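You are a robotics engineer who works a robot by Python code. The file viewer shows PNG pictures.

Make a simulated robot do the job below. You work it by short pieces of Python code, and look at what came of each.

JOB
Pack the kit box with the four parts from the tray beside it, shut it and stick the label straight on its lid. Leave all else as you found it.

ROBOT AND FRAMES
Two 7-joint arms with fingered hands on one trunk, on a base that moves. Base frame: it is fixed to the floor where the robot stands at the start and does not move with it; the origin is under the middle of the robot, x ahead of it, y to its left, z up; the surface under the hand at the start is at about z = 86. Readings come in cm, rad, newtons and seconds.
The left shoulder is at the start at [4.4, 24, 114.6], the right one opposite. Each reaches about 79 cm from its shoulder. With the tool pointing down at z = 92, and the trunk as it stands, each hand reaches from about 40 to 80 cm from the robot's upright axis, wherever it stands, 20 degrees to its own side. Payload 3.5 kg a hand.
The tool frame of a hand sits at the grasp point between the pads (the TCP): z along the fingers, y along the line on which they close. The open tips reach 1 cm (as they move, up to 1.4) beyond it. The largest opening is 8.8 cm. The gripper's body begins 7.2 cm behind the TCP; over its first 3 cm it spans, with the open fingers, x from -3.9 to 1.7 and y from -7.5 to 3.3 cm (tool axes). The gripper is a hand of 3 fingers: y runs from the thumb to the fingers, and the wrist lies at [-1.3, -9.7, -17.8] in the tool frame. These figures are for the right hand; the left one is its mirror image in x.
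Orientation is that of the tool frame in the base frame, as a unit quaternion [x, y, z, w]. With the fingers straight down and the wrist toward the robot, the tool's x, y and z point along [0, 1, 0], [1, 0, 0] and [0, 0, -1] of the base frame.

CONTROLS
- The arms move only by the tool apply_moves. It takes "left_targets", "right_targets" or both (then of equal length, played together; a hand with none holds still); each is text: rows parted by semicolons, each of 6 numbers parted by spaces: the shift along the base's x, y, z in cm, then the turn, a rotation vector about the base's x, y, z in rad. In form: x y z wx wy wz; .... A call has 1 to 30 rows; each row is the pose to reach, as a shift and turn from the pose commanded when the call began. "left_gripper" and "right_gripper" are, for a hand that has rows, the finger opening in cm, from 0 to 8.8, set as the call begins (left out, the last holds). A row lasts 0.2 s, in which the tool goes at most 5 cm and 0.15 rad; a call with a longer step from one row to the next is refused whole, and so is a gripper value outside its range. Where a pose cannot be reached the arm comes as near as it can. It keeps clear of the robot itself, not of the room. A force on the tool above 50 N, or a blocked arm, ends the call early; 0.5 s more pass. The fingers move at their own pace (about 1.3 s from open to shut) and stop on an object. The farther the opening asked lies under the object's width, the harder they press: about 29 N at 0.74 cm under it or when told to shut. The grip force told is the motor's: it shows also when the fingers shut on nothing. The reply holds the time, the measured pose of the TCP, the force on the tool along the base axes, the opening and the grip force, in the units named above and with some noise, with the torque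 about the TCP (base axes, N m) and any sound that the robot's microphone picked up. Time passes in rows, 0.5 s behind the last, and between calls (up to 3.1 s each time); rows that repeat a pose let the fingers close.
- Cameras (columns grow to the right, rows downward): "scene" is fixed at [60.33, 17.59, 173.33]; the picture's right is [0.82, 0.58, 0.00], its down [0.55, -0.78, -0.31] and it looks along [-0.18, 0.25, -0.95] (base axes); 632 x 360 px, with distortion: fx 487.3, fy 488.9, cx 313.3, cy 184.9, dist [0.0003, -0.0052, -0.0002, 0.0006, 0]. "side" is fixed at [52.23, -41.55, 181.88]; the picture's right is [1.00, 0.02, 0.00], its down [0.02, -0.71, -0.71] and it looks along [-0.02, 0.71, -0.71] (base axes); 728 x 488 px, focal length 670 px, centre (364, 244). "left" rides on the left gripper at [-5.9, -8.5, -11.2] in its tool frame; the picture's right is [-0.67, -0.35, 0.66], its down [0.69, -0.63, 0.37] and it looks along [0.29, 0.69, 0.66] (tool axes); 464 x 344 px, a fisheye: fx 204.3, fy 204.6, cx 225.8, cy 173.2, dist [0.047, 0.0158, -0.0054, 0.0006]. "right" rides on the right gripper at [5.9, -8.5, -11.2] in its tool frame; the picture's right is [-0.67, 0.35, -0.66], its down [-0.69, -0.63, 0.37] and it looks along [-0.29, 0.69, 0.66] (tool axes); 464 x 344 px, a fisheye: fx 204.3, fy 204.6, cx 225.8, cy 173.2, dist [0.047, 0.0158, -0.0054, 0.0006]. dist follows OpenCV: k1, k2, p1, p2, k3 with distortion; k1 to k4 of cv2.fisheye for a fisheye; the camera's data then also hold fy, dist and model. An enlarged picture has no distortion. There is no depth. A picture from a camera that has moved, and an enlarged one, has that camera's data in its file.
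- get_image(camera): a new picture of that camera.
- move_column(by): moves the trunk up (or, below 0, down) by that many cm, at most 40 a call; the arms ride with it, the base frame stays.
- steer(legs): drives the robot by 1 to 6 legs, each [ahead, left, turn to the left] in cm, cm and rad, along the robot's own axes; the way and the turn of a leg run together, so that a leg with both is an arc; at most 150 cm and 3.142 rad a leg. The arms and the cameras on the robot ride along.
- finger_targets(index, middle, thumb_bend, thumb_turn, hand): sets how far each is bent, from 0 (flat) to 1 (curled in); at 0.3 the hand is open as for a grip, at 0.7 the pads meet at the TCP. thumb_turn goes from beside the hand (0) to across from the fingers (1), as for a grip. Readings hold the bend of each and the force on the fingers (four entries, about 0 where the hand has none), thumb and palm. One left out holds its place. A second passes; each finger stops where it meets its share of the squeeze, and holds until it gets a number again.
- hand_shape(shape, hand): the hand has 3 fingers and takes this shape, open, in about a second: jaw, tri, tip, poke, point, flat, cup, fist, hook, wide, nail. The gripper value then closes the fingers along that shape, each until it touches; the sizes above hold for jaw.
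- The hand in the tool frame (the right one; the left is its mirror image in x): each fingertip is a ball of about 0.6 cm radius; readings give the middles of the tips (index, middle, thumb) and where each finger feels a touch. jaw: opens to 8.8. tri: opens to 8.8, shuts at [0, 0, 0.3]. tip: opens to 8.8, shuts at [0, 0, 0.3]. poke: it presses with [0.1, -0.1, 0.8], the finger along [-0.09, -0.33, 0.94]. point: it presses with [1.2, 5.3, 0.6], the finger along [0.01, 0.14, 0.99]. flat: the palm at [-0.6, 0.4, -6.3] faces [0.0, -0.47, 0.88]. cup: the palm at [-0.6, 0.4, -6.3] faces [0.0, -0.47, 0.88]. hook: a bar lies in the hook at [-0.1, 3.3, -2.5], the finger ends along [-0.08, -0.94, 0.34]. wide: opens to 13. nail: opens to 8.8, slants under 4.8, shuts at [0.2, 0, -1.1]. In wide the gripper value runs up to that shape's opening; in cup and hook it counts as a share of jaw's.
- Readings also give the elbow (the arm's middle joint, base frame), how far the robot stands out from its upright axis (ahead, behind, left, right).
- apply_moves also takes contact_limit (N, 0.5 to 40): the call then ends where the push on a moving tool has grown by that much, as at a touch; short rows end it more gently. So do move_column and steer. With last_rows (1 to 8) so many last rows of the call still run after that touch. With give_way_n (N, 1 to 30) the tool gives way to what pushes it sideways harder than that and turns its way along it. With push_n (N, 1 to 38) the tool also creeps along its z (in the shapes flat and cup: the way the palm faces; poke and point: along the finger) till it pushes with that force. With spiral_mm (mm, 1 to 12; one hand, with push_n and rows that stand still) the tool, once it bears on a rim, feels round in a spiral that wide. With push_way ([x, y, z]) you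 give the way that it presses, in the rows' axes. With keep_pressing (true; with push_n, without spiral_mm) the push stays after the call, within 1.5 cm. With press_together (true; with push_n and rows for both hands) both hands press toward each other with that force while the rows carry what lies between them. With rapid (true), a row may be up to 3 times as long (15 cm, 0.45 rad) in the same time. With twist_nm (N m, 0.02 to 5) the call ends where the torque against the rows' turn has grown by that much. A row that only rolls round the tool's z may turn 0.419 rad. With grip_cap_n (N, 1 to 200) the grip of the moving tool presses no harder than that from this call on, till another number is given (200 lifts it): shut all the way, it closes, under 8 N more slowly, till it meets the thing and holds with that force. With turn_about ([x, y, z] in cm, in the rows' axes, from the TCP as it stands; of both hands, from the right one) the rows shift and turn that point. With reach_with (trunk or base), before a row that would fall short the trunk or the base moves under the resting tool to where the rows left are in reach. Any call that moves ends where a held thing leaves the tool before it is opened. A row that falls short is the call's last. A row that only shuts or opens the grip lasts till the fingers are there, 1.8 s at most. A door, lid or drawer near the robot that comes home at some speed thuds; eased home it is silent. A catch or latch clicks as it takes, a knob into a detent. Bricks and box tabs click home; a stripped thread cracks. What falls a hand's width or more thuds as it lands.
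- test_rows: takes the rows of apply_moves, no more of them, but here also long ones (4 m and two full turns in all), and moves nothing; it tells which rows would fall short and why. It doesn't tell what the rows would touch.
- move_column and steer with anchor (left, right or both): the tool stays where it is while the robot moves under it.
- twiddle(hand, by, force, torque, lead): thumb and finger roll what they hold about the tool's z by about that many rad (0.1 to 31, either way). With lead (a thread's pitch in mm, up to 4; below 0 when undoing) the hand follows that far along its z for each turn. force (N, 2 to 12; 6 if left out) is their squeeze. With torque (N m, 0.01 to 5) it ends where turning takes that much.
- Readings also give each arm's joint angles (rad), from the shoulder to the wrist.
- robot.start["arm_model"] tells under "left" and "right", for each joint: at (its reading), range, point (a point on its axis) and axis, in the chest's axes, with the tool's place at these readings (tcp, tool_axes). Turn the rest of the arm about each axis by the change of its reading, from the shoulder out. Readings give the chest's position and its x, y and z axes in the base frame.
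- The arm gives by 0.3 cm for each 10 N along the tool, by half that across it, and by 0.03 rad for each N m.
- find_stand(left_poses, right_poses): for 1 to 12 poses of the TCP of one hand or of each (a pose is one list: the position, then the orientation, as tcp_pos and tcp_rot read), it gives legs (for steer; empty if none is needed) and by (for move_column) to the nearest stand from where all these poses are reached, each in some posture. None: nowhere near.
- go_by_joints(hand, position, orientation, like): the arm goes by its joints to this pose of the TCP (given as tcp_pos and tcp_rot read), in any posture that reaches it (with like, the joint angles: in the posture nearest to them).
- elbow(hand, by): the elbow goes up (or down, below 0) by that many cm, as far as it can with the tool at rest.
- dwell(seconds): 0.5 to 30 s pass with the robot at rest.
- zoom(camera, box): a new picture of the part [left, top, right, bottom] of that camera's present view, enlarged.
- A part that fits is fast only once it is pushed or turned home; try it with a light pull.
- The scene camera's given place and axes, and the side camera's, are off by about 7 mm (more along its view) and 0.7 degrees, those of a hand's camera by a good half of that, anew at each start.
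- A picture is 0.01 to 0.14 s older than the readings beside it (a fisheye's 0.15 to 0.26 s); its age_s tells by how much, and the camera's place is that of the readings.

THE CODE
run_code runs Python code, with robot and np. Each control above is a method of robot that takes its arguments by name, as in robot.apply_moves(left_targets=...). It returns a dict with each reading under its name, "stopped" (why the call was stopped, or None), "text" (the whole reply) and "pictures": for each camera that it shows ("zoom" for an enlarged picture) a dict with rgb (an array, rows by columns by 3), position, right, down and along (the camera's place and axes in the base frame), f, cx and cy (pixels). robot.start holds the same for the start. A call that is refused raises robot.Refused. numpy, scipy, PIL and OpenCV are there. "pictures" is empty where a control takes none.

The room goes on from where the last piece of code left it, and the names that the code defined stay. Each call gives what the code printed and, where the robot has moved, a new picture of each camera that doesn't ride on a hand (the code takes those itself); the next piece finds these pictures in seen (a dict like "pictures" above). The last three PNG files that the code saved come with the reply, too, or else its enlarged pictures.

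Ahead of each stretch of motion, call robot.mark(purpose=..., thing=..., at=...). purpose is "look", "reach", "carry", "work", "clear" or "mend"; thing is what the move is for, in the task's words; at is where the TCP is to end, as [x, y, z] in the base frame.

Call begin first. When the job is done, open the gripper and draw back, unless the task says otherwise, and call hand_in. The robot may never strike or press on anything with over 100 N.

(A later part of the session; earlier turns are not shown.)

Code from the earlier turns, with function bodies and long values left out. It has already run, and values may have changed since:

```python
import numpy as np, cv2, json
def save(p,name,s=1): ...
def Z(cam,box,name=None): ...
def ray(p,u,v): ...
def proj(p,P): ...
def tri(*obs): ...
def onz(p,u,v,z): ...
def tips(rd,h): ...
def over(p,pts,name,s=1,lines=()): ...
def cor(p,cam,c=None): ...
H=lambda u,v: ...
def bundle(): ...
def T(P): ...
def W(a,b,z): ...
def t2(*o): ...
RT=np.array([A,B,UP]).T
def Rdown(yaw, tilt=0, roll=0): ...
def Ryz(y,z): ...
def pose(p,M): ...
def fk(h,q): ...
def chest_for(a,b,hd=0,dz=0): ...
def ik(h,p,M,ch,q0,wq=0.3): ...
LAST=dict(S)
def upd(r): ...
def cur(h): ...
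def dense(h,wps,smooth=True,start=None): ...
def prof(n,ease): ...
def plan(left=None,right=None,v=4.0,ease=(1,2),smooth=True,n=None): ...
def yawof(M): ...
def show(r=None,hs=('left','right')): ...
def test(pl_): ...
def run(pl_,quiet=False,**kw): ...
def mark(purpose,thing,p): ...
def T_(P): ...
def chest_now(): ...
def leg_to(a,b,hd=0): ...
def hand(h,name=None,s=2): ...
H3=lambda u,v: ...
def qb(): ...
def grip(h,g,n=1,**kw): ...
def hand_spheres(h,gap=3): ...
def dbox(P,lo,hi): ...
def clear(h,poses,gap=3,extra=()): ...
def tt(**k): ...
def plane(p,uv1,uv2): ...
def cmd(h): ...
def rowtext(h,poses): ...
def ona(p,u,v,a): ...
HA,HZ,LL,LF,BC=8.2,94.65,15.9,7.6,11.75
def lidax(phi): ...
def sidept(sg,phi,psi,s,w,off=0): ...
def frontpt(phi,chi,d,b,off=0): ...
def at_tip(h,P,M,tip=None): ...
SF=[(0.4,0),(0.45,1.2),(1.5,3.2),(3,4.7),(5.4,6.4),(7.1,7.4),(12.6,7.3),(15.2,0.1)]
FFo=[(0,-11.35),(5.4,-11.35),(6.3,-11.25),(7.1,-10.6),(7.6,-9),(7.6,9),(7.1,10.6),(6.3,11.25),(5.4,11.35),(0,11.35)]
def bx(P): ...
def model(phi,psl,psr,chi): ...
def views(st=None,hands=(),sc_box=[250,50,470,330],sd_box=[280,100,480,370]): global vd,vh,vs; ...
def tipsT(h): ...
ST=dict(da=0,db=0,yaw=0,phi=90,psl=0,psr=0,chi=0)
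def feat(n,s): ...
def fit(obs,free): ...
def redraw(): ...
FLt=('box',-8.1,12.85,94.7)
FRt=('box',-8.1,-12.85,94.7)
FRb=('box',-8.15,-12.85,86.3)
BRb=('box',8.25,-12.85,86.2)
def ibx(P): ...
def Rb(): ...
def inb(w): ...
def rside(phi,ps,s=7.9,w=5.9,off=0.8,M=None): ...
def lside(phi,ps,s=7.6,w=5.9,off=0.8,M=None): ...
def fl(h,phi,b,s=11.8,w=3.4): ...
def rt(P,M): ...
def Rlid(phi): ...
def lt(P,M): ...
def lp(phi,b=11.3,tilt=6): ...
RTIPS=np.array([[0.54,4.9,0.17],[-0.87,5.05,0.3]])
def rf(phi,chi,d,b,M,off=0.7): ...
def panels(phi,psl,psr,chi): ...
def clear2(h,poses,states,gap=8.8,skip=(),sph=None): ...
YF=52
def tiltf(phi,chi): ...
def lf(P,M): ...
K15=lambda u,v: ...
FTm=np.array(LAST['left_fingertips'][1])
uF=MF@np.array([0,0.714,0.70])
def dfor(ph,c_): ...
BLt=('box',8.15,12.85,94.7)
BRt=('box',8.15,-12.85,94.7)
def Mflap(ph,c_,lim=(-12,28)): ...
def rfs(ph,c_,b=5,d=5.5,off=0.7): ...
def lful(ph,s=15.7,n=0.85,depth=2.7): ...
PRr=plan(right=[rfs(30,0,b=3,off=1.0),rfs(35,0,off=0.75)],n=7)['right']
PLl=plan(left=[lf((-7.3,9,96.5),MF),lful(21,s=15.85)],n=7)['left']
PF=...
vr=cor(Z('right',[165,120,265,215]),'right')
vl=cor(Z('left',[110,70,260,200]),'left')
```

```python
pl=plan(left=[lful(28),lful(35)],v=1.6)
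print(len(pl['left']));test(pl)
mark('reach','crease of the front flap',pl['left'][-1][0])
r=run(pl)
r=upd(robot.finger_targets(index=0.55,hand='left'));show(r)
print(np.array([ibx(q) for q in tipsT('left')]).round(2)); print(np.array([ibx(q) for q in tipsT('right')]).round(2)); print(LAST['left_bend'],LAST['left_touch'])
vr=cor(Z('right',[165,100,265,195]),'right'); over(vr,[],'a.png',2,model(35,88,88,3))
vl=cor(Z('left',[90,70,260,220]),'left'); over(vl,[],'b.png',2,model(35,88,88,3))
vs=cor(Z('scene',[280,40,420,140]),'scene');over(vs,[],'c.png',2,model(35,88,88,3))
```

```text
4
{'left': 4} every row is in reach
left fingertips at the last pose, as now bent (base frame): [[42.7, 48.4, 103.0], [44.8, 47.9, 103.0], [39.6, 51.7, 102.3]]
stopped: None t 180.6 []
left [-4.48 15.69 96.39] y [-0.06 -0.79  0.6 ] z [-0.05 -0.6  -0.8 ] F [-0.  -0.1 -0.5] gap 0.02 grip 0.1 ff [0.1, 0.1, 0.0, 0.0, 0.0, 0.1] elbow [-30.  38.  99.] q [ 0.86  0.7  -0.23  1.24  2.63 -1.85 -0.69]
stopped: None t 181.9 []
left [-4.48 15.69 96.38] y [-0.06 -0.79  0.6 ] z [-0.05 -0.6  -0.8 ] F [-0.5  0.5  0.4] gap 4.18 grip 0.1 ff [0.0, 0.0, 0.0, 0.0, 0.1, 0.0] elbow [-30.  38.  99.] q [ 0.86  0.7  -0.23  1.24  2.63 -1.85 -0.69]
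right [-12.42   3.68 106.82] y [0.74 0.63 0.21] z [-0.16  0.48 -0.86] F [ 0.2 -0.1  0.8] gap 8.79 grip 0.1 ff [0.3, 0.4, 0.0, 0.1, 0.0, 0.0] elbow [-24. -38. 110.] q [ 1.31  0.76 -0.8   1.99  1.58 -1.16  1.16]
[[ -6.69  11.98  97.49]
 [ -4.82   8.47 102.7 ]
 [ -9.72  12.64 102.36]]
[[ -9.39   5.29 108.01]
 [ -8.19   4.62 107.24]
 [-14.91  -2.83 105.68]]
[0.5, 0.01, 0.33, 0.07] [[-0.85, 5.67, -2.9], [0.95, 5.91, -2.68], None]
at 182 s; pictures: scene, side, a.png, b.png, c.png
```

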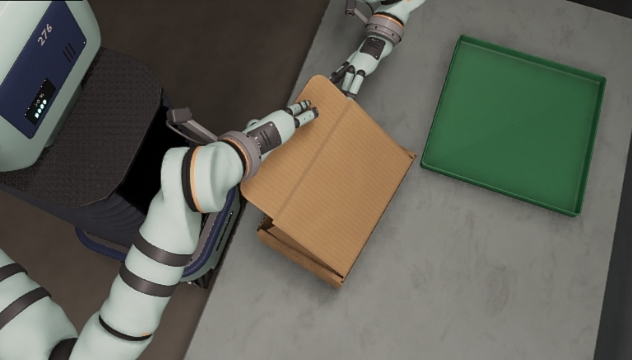

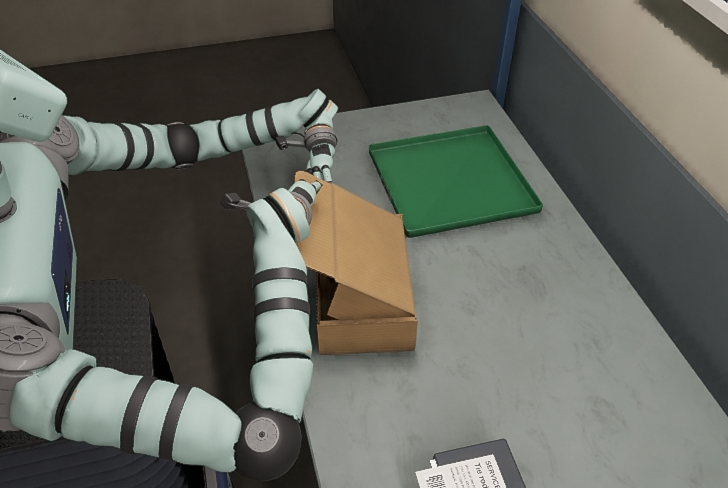

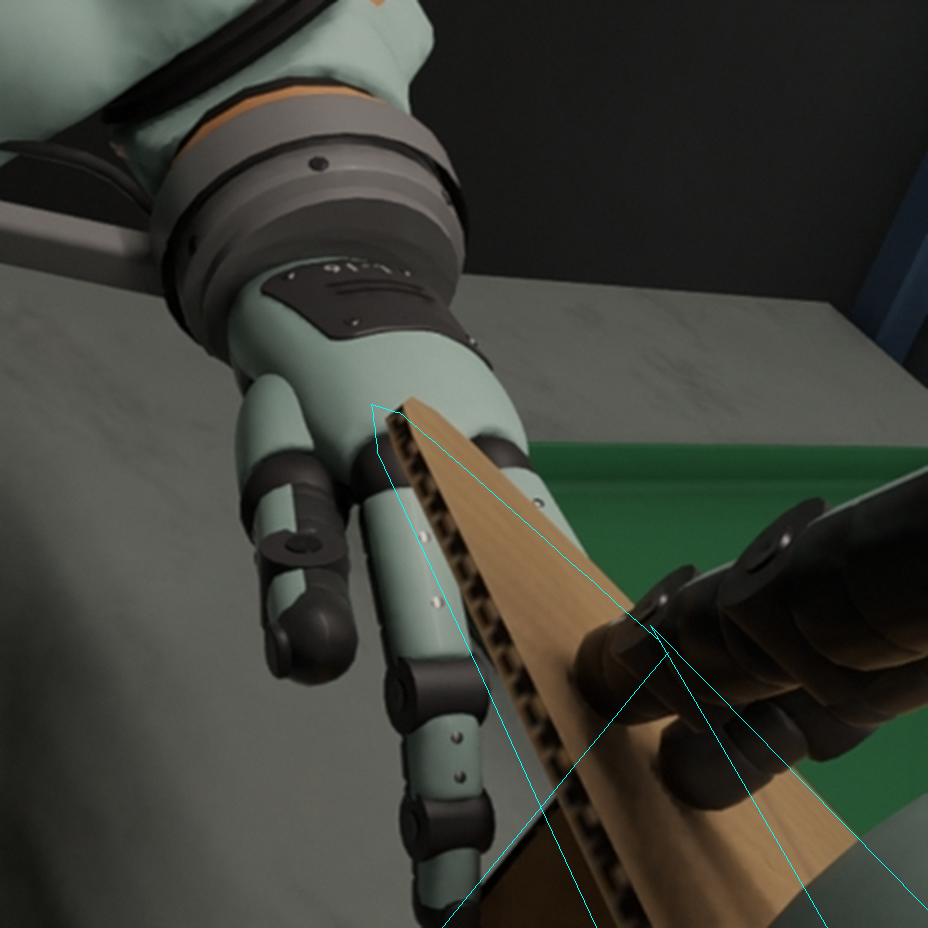

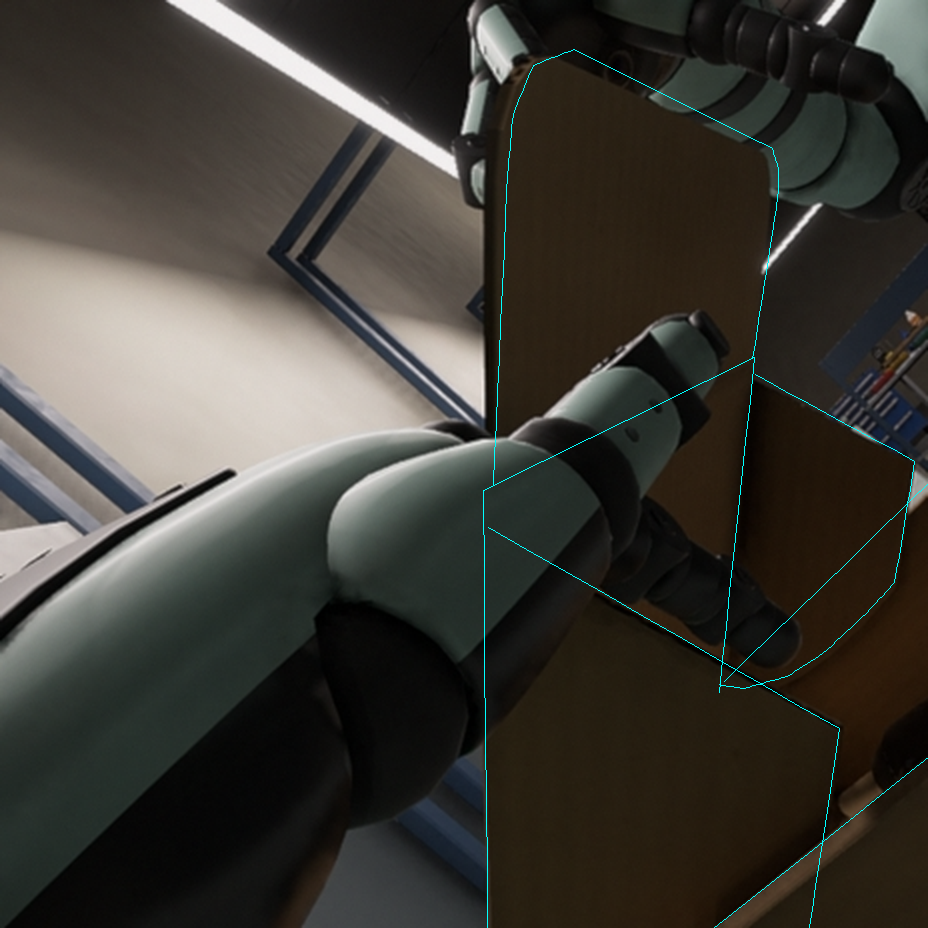

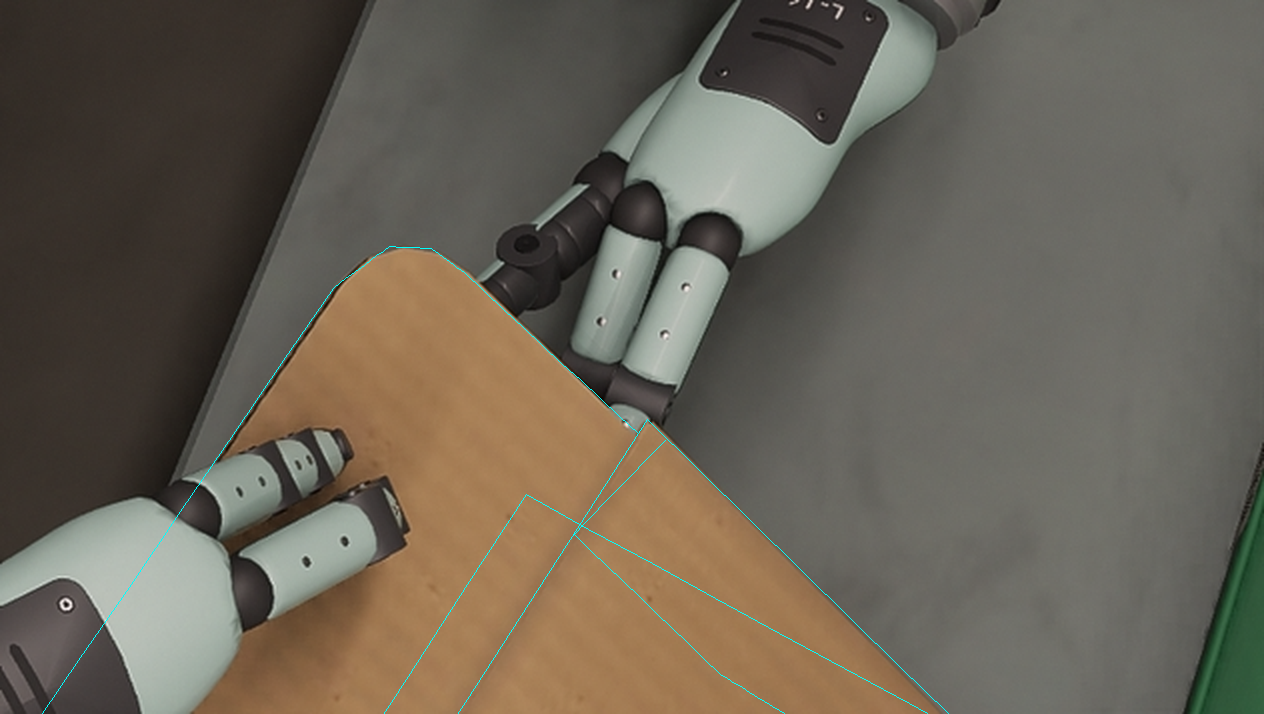

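```python
way=[rfs(35,10),rfs(35,20),rfs(35,35)]
for (p,M) in way: print(ibx(p+M@RTIPS[0]).round(2),ibx(p+M@RTIPS[1]).round(2),ibx(p+M@np.array([0,-5,.1])).round(2))
pl=plan(right=way,v=1.3);print(len(pl['right']));test(pl)
mark('work','front flap of the kit box lid',way[-1][0])
r=run(pl);show(None,('left',))
print(np.array([ibx(q) for q in tipsT('left')]).round(2)); print(np.array([ibx(q) for q in tipsT('right')]).round(2)); print(LAST['left_bend'],LAST['left_touch'],LAST['right_touch'])
views((35,88,88,35),('left','right'))
```

```text
[-10.11   5.27 107.01] [ -8.92   4.73 106.45] [-15.56  -2.56 104.32]
[-10.57   5.31 106.03] [ -9.34   4.69 105.7 ] [-15.93  -2.43 102.92]
[-10.94   5.37 104.47] [ -9.72   4.63 104.47] [-16.16  -2.18 100.72]
15
{'right': 15} every row is in reach
right fingertips at the last pose, as now bent (base frame): [[38.9, 44.3, 104.5], [40.1, 43.5, 104.5], [34.2, 36.2, 100.7]]
stopped: None t 185.2 []
right [-13.81   4.36 102.85] y [0.7  0.59 0.39] z [ 0.33  0.22 -0.92] F [1.2 2.2 4.8] gap 8.42 grip 0.0 ff [5.1, 0.0, 0.1, 0.1, 0.0, 0.1] elbow [-22. -34. 109.] q [ 1.36  0.65 -1.03  2.24  1.   -1.6   1.58]
left [-4.45 15.69 96.14] y [-0.07 -0.8   0.6 ] z [-0.05 -0.6  -0.8 ] F [-1.7 -1.6 -4.8] gap 4.26 grip 2.9 ff [0.0, 5.7, 0.0, 0.0, 0.1, 0.0] elbow [-30.  38.  99.] q [ 0.86  0.7  -0.23  1.23  2.62 -1.85 -0.69]
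[[ -6.72  12.3   97.17]
 [ -5.     8.45 101.9 ]
 [ -9.7   12.6  102.1 ]]
[[-11.16   5.01 104.22]
 [ -9.7    4.55 104.63]
 [-16.23  -2.19 100.76]]
[0.55, 0.03, 0.33, 0.14] [None, [1.17, 6.52, -3.4], None] [[0.43, 4.16, 0.7], None, None]
at 185 s; pictures: scene, side, a.png, b.png, c.png
```

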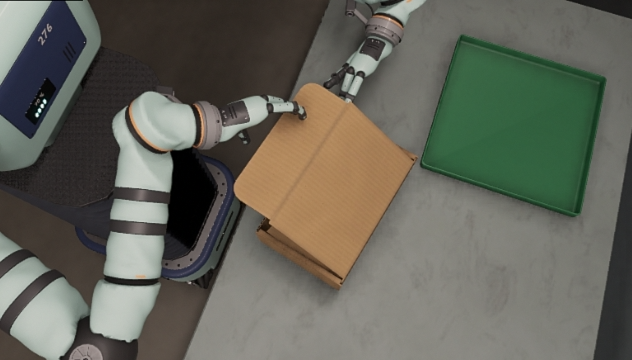

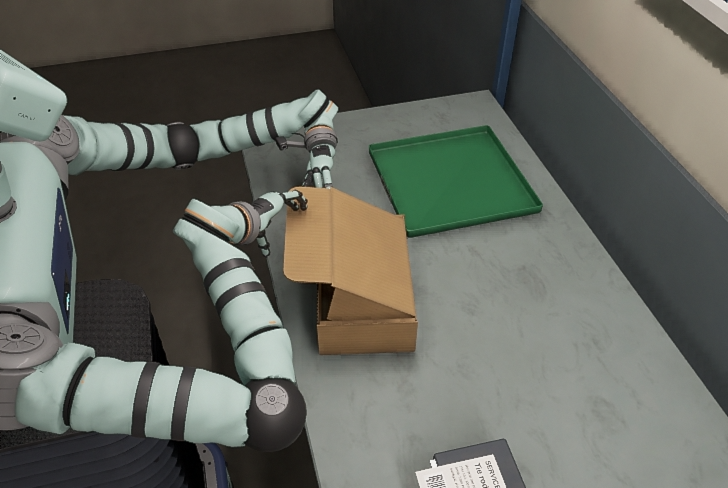

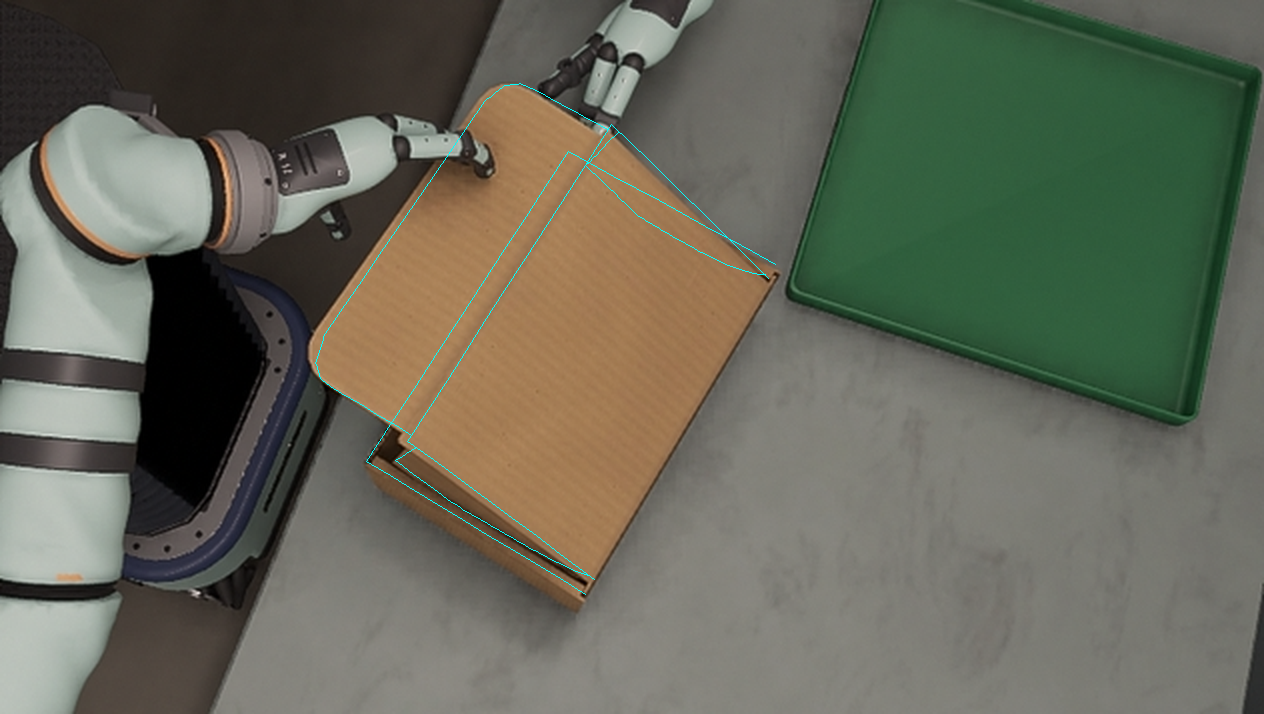

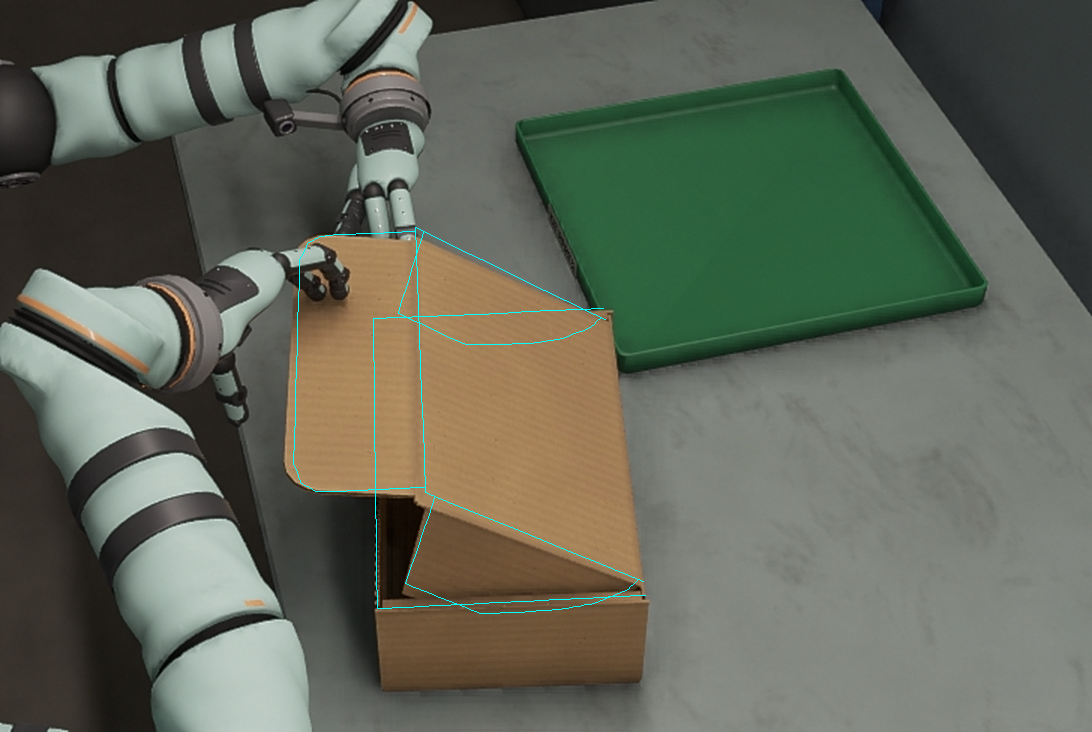

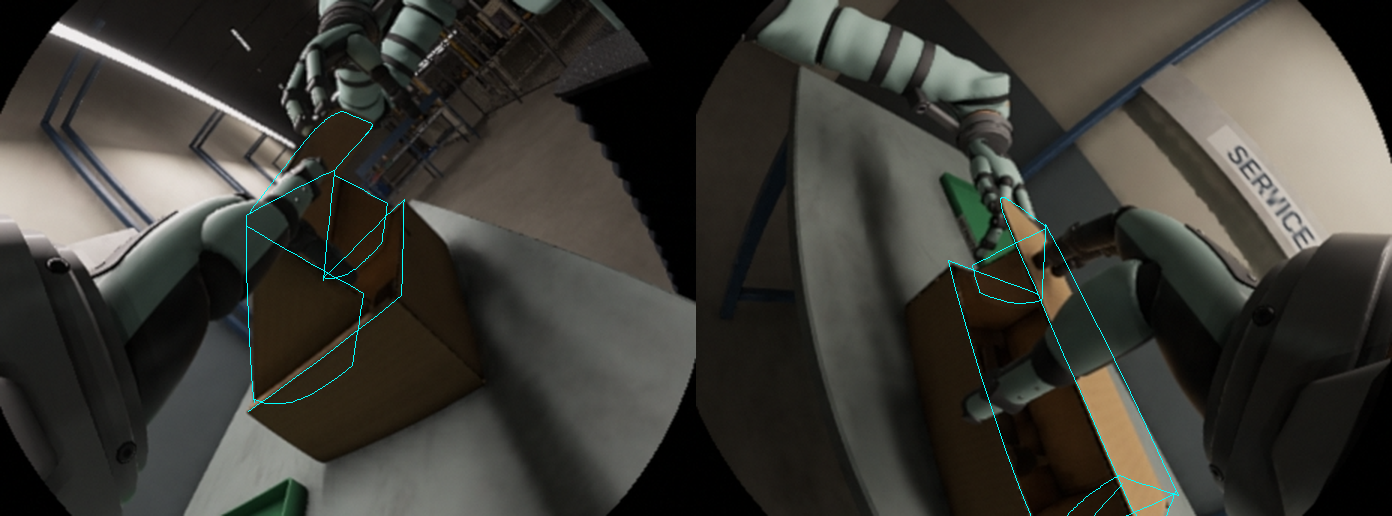

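```python
print(FLt,FRt,FRb,BRb,BLt,BRt,SF,FFo)
fit([(vs,2,(779,273),BLt),(vs,2,(586,598),BRt),(vs,2,(367,463),FRt),(vd,1.5,(376,611),FRt),(vd,1.5,(382,691),FRb),(vd,1.5,(641,683),BRb),(vd,1.5,(648,601),BRt),(vd,1.5,(612,312),BLt),
 (vd,1.5,(415,497),('F',0,-11.35)),(vs,2,(401,433),('F',0,-11.35)),(vd,1.5,(285,466),('F',7.6,-9.4)),(vs,2,(311,341),('F',7.6,-9.4))],['da','db','yaw','phi','chi'])
redraw()
print(np.array([ibx(q) for q in tipsT('left')]).round(2)); print(np.array([ibx(q) for q in tipsT('right')]).round(2))
p,M=cur('left');print('touch L',ibx(p+M@np.array(LAST['left_touch'][1])).round(2));p,M=cur('right');print('touch R',ibx(p+M@np.array(LAST['right_touch'][0])).round(2))
print('crease',frontpt(ST['phi'],ST['chi'],0,0))
```

```text
('box', -8.1, 12.85, 94.7) ('box', -8.1, -12.85, 94.7) ('box', -8.15, -12.85, 86.3) ('box', 8.25, -12.85, 86.2) ('box', 8.15, 12.85, 94.7) ('box', 8.15, -12.85, 94.7) [(0.4, 0), (0.45, 1.2), (1.5, 3.2), (3, 4.7), (5.4, 6.4), (7.1, 7.4), (12.6, 7.3), (15.2, 0.1)] [(0, -11.35), (5.4, -11.35), (6.3, -11.25), (7.1, -10.6), (7.6, -9), (7.6, 9), (7.1, 10.6), (6.3, 11.25), (5.4, 11.35), (0, 11.35)]
{'da': -0.89, 'db': -0.06, 'yaw': -12.97, 'phi': 31.04, 'psl': 88.0, 'psr': 88.0, 'chi': 22.65} res [0.2, -0.3, -2.1, 0.6, -0.6, -0.3, 0.5, -0.9, 0.7, 0.3, -0.4, 0.2, -1.6, -0.4, -0.7, 0.1, 0.5, 2.0, 1.1, 1.2, 0.0, 0.2, 1.2, -2.1]
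[[ -7.19  12.4   97.17]
 [ -5.39   8.57 101.9 ]
 [-10.18  12.63 102.1 ]]
[[-11.49   5.01 104.22]
 [-10.02   4.58 104.63]
 [-16.42  -2.28 100.76]]
touch L [ -5.4   11.56 102.77]
touch R [-11.43   4.93 103.83]
crease [ -5.42355049   0.         102.84810174]
at 185 s; pictures: a.png, b.png, c.png
```

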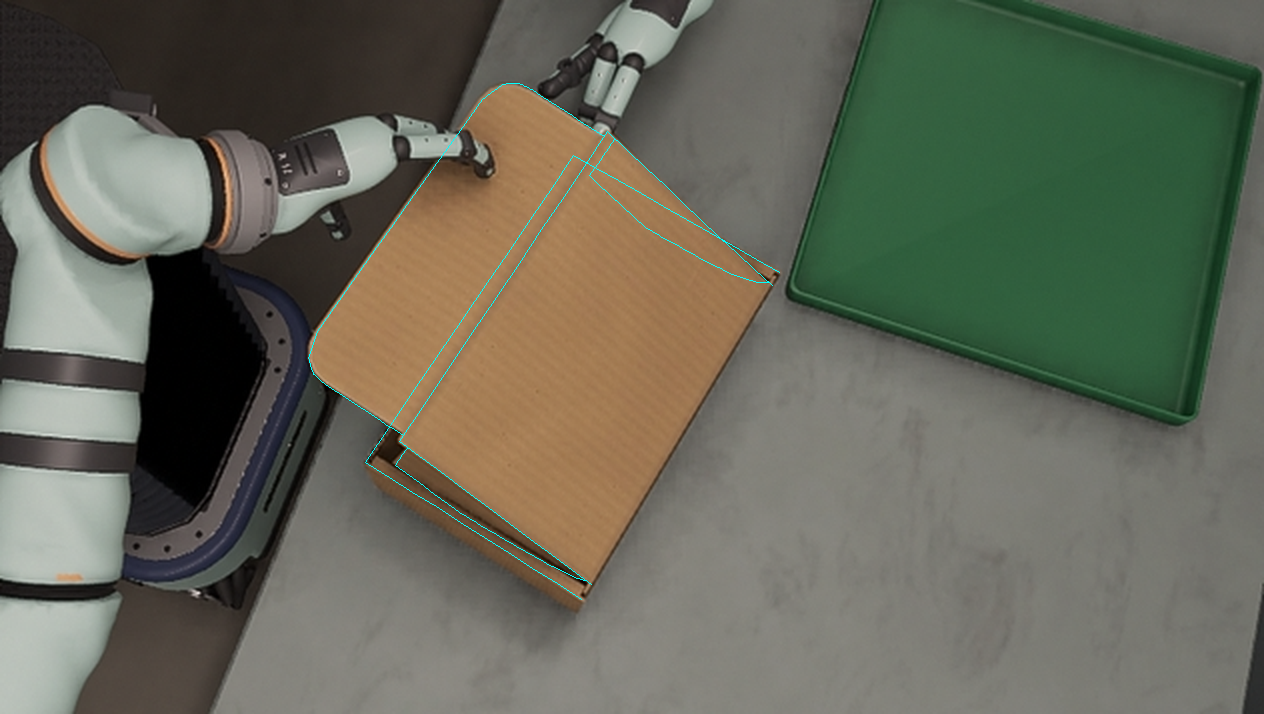

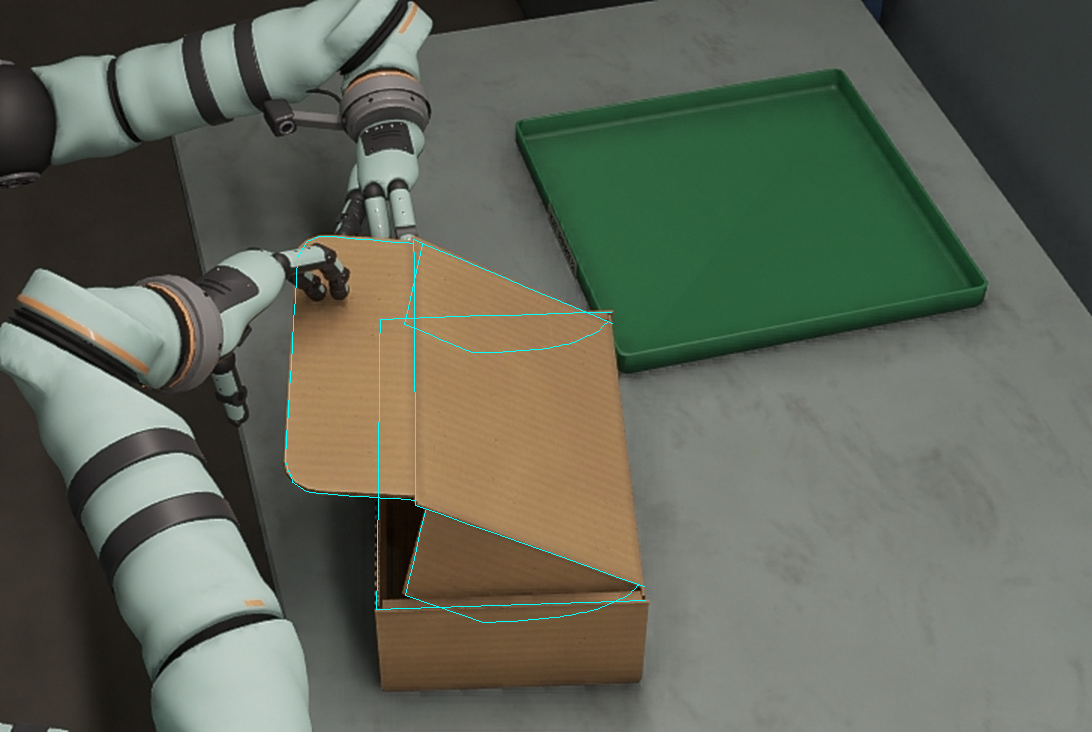

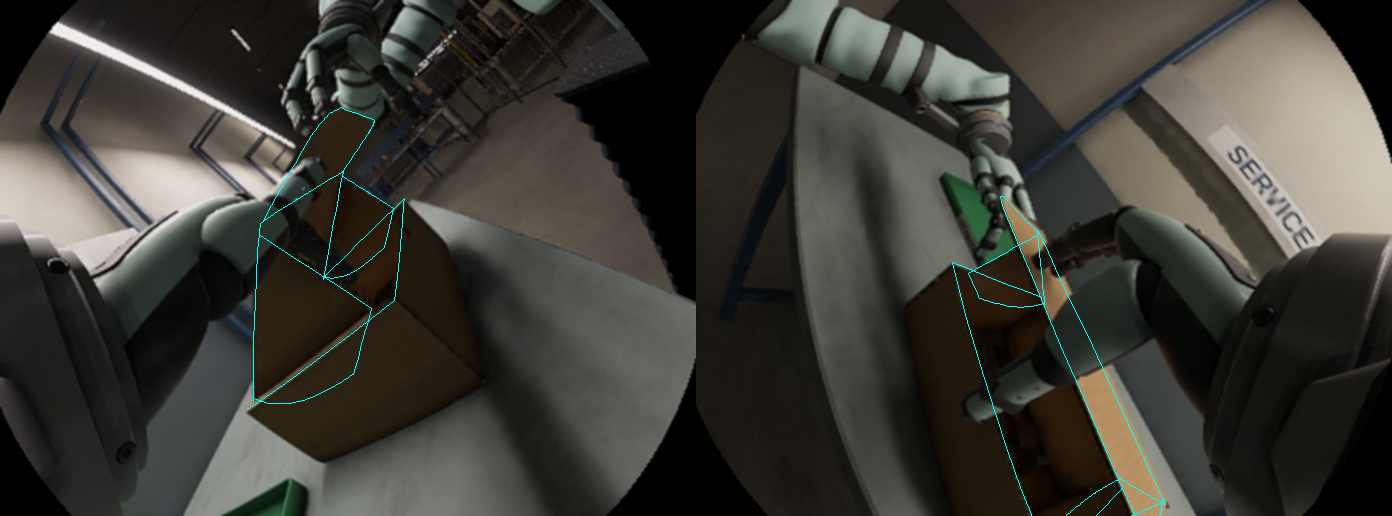

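```python
pL,ML=cmd('left')
def lshift(v): return (pL+Rb()@np.array(v,float),ML)
way=[rfs(32.7,36,b=5,d=5.9),rfs(34.5,50,b=5,d=5.8)]
for (p,M) in way: print(ibx(p+M@RTIPS[0]).round(2),ibx(p+M@RTIPS[1]).round(2),ibx(p+M@np.array([0,-5,.1])).round(2))
pl=plan(right=way,left=[lshift((0.25,0,0.43)),lshift((0.54,0,0.85))],v=1.2);print(len(pl['right']));test(pl)
mark('work','front flap of the kit box lid',way[-1][0])
r=run(pl)
def st():
    print(np.array([ibx(q) for q in tipsT('left')]).round(2).tolist()); print(np.array([ibx(q) for q in tipsT('right')]).round(2).tolist()); print(LAST['left_bend'],LAST['right_bend'])
    for h in('left','right'):
        p,M=cur(h)
        print(h,'touch',[None if t is None else ibx(p+M@np.array(t)).round(2).tolist() for t in (LAST.get(h+'_touch') or [])],'Fbox',(Rb().T@RT.T@np.array(LAST[h+'_force'])).round(1))
st()
views((34.5,88,88,50),('left','right'))
```

```text
[-11.71   5.38 103.57] [-10.52   4.62 103.63] [-16.9   -2.12  99.68]
[-11.4    5.41 102.68] [-10.26   4.59 102.9 ] [-16.44  -1.88  98.25]
7
{'left': 7, 'right': 7} every row is in reach
left fingertips at the last pose, as now bent (base frame): [[43.1, 51.6, 98.3], [45.1, 47.9, 103.1], [40.2, 51.7, 103.2]]
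right fingertips at the last pose, as now bent (base frame): [[38.6, 43.8, 102.2], [39.9, 43.4, 102.9], [34.0, 36.5, 98.3]]
stopped: None t 187.0 []
left [-3.81 15.62 96.95] y [-0.07 -0.8   0.59] z [-0.05 -0.59 -0.8 ] F [-1.3 -1.7 -6.7] gap 4.26 grip 3.9 ff [0.0, 7.9, 0.1, 0.0, 0.0, 0.0] elbow [-29.  38. 100.] q [ 0.89  0.7  -0.24  1.21  2.63 -1.86 -0.68]
right [-13.86   4.56 100.92] y [0.69 0.55 0.46] z [ 0.48  0.13 -0.87] F [0.8 0.5 4.3] gap 8.44 grip 0.1 ff [4.2, 0.0, 0.0, 0.1, 0.1, 0.0] elbow [-22. -32. 107.] q [ 1.33  0.56 -1.14  2.26  0.83 -1.82  1.7 ]
[[-6.55, 12.46, 97.98], [-4.83, 8.62, 102.64], [-9.53, 12.68, 102.9]]
[[-11.61, 4.79, 102.42], [-10.15, 4.5, 103.18], [-16.37, -1.86, 98.48]]
[0.55, 0.04, 0.33, 0.15] [0.37, 0.3, 0.3, 0.97]
left touch [None, [-5.17, 11.05, 103.41], None] Fbox [-0.9 -2.  -6.7]
right touch [[-11.51, 4.88, 102.05], None, None] Fbox [0.6 0.7 4.3]
at 187 s; pictures: scene, side, a.png, b.png, c.png
```

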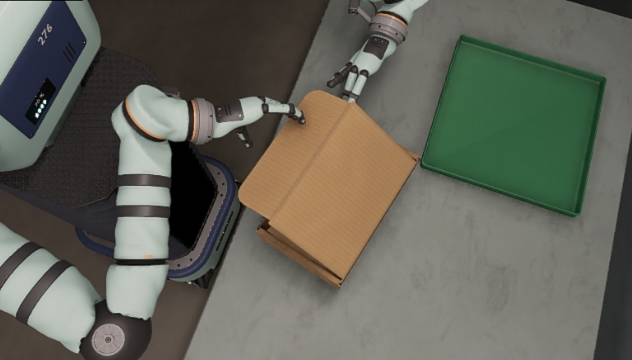

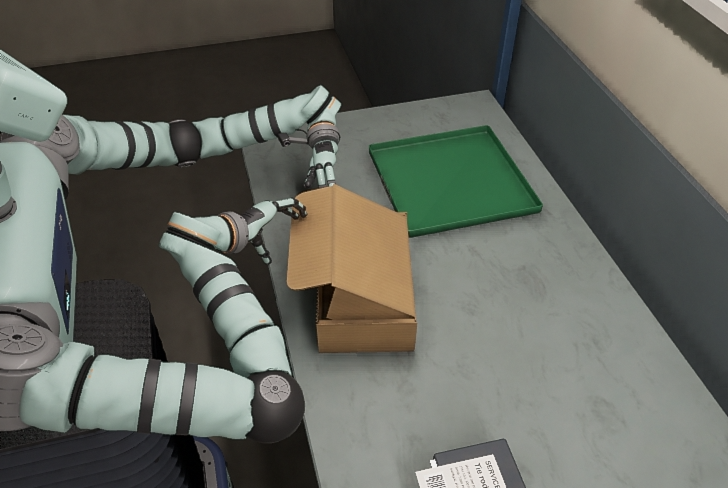

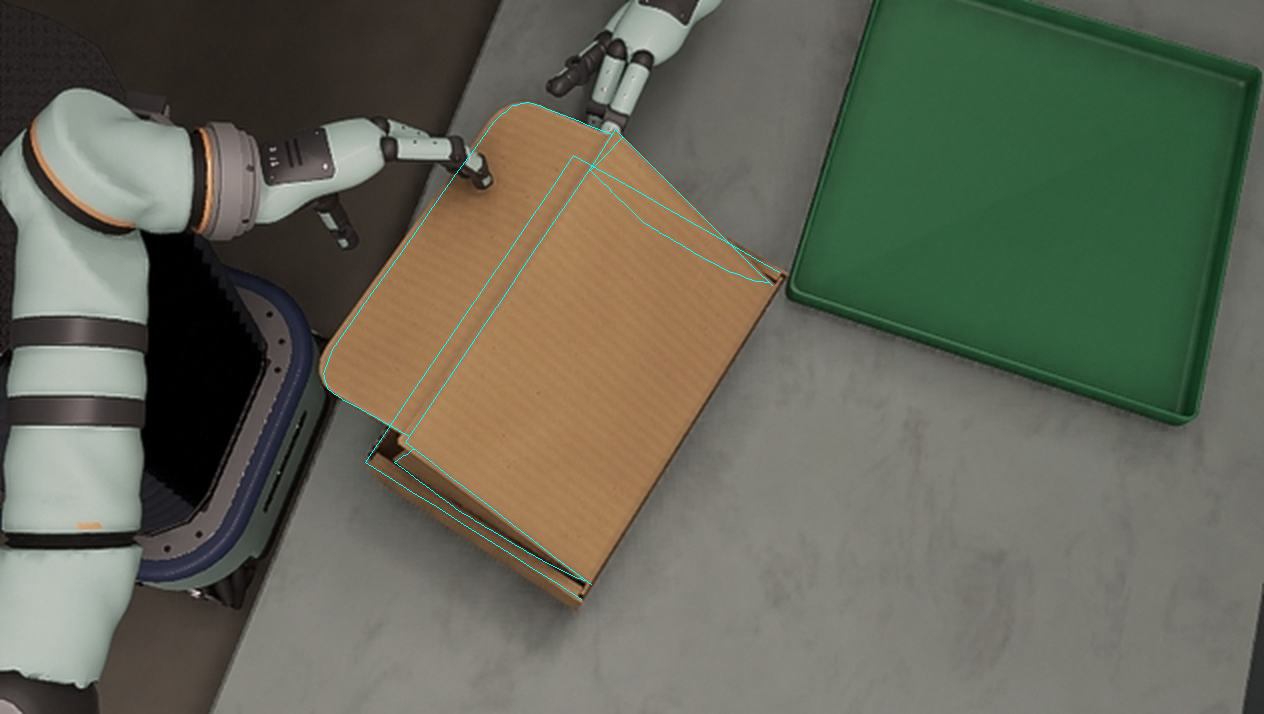

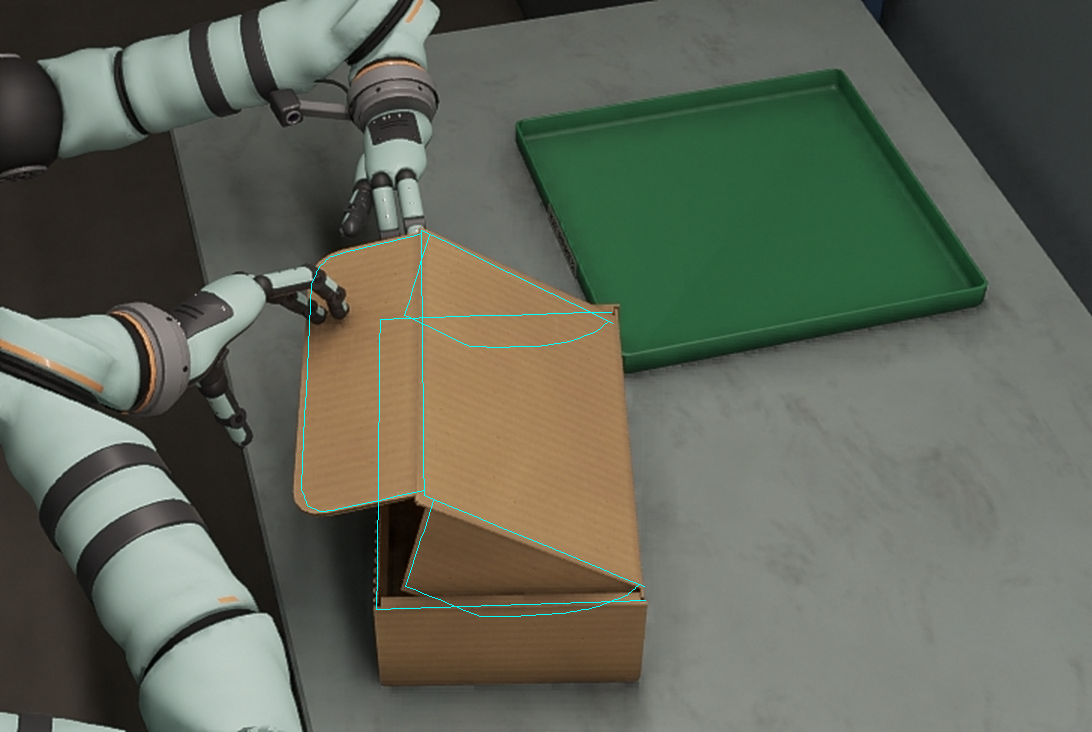

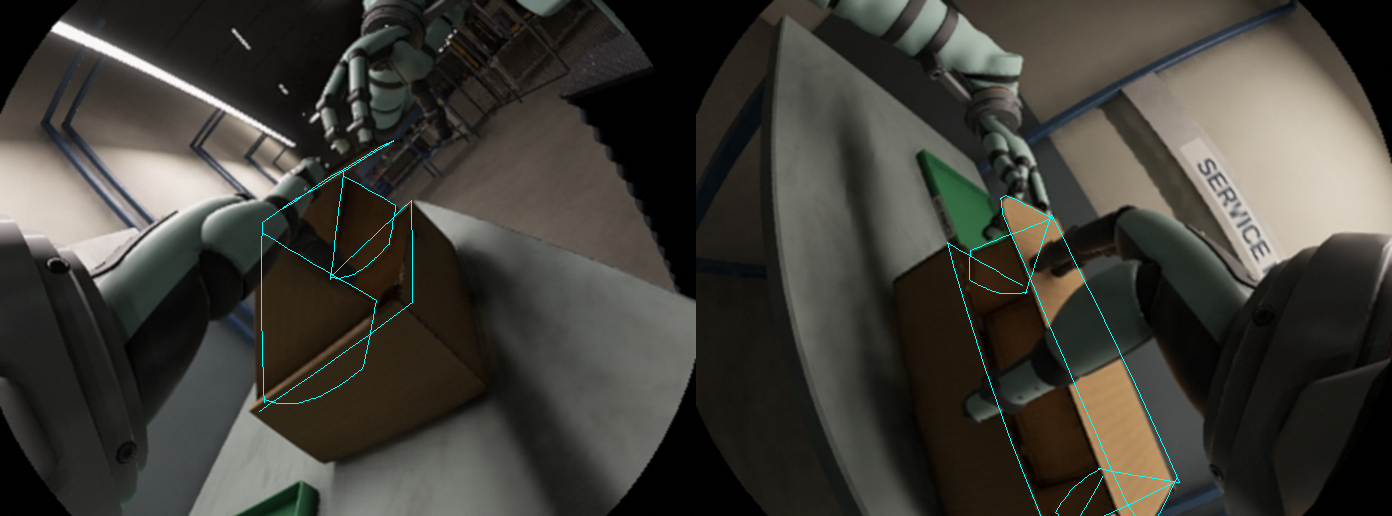

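```python
pL,ML=cmd('left')
way=[rfs(33,56,b=5,d=5.8),rfs(32.5,66,b=5,d=5.8)]
for (p,M) in way: print(ibx(p+M@RTIPS[0]).round(2),ibx(p+M@RTIPS[1]).round(2),ibx(p+M@np.array([0,-5,.1])).round(2))
pl=plan(right=way,left=[lshift((-0.1,0,-0.3)),lshift((-0.2,0,-0.6))],v=1.2);print(len(pl['right']));test(pl)
mark('work','front flap of the kit box lid',way[-1][0])
r=run(pl)
st()
views((32.5,88,88,64),('left','right'))
```

```text
[-11.68   5.41 101.56] [-10.54   4.59 101.77] [-16.61  -1.73  96.76]
[-11.56   5.42 100.35] [-10.43   4.58 100.58] [-16.31  -1.5   95.07]
5
{'left': 5, 'right': 5} every row is in reach
left fingertips at the last pose, as now bent (base frame): [[42.9, 51.6, 97.7], [44.9, 47.9, 102.3], [40.0, 51.7, 102.6]]
right fingertips at the last pose, as now bent (base frame): [[38.4, 43.7, 99.7], [39.8, 43.4, 100.5], [34.3, 37.0, 95.1]]
stopped: None t 188.5 []
left [-4.   15.69 96.56] y [-0.06 -0.8   0.6 ] z [-0.05 -0.59 -0.8 ] F [ 1.1 -0.  -5.4] gap 4.26 grip 6.2 ff [0.0, 11.8, 0.1, 0.1, 0.0, 0.1] elbow [-30.  38. 100.] q [ 0.88  0.7  -0.24  1.21  2.63 -1.86 -0.69]
right [-13.98   4.76  98.14] y [0.64 0.53 0.55] z [ 0.55  0.18 -0.82] F [-1.4  0.9  4.9] gap 8.44 grip 0.0 ff [1.6, 3.4, 0.0, 0.1, 0.0, 0.1] elbow [-23. -33. 104.] q [ 1.24  0.56 -1.24  2.27  0.54 -1.74  1.71]
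[[-6.74, 12.49, 97.6], [-4.67, 8.7, 102.38], [-9.69, 12.72, 102.54]]
[[-12.0, 4.64, 99.67], [-10.32, 4.59, 100.9], [-16.31, -1.52, 95.26]]
[0.55, 0.03, 0.33, 0.15] [0.4, 0.28, 0.33, 0.97]
left touch [None, [-5.21, 11.19, 103.09], None] Fbox [ 1.1  0.2 -5.4]
right touch [[-11.37, 4.88, 99.64], [-9.7, 4.77, 100.68], None] Fbox [-1.6  0.6  4.9]
at 188 s; pictures: scene, side, a.png, b.png, c.png
```

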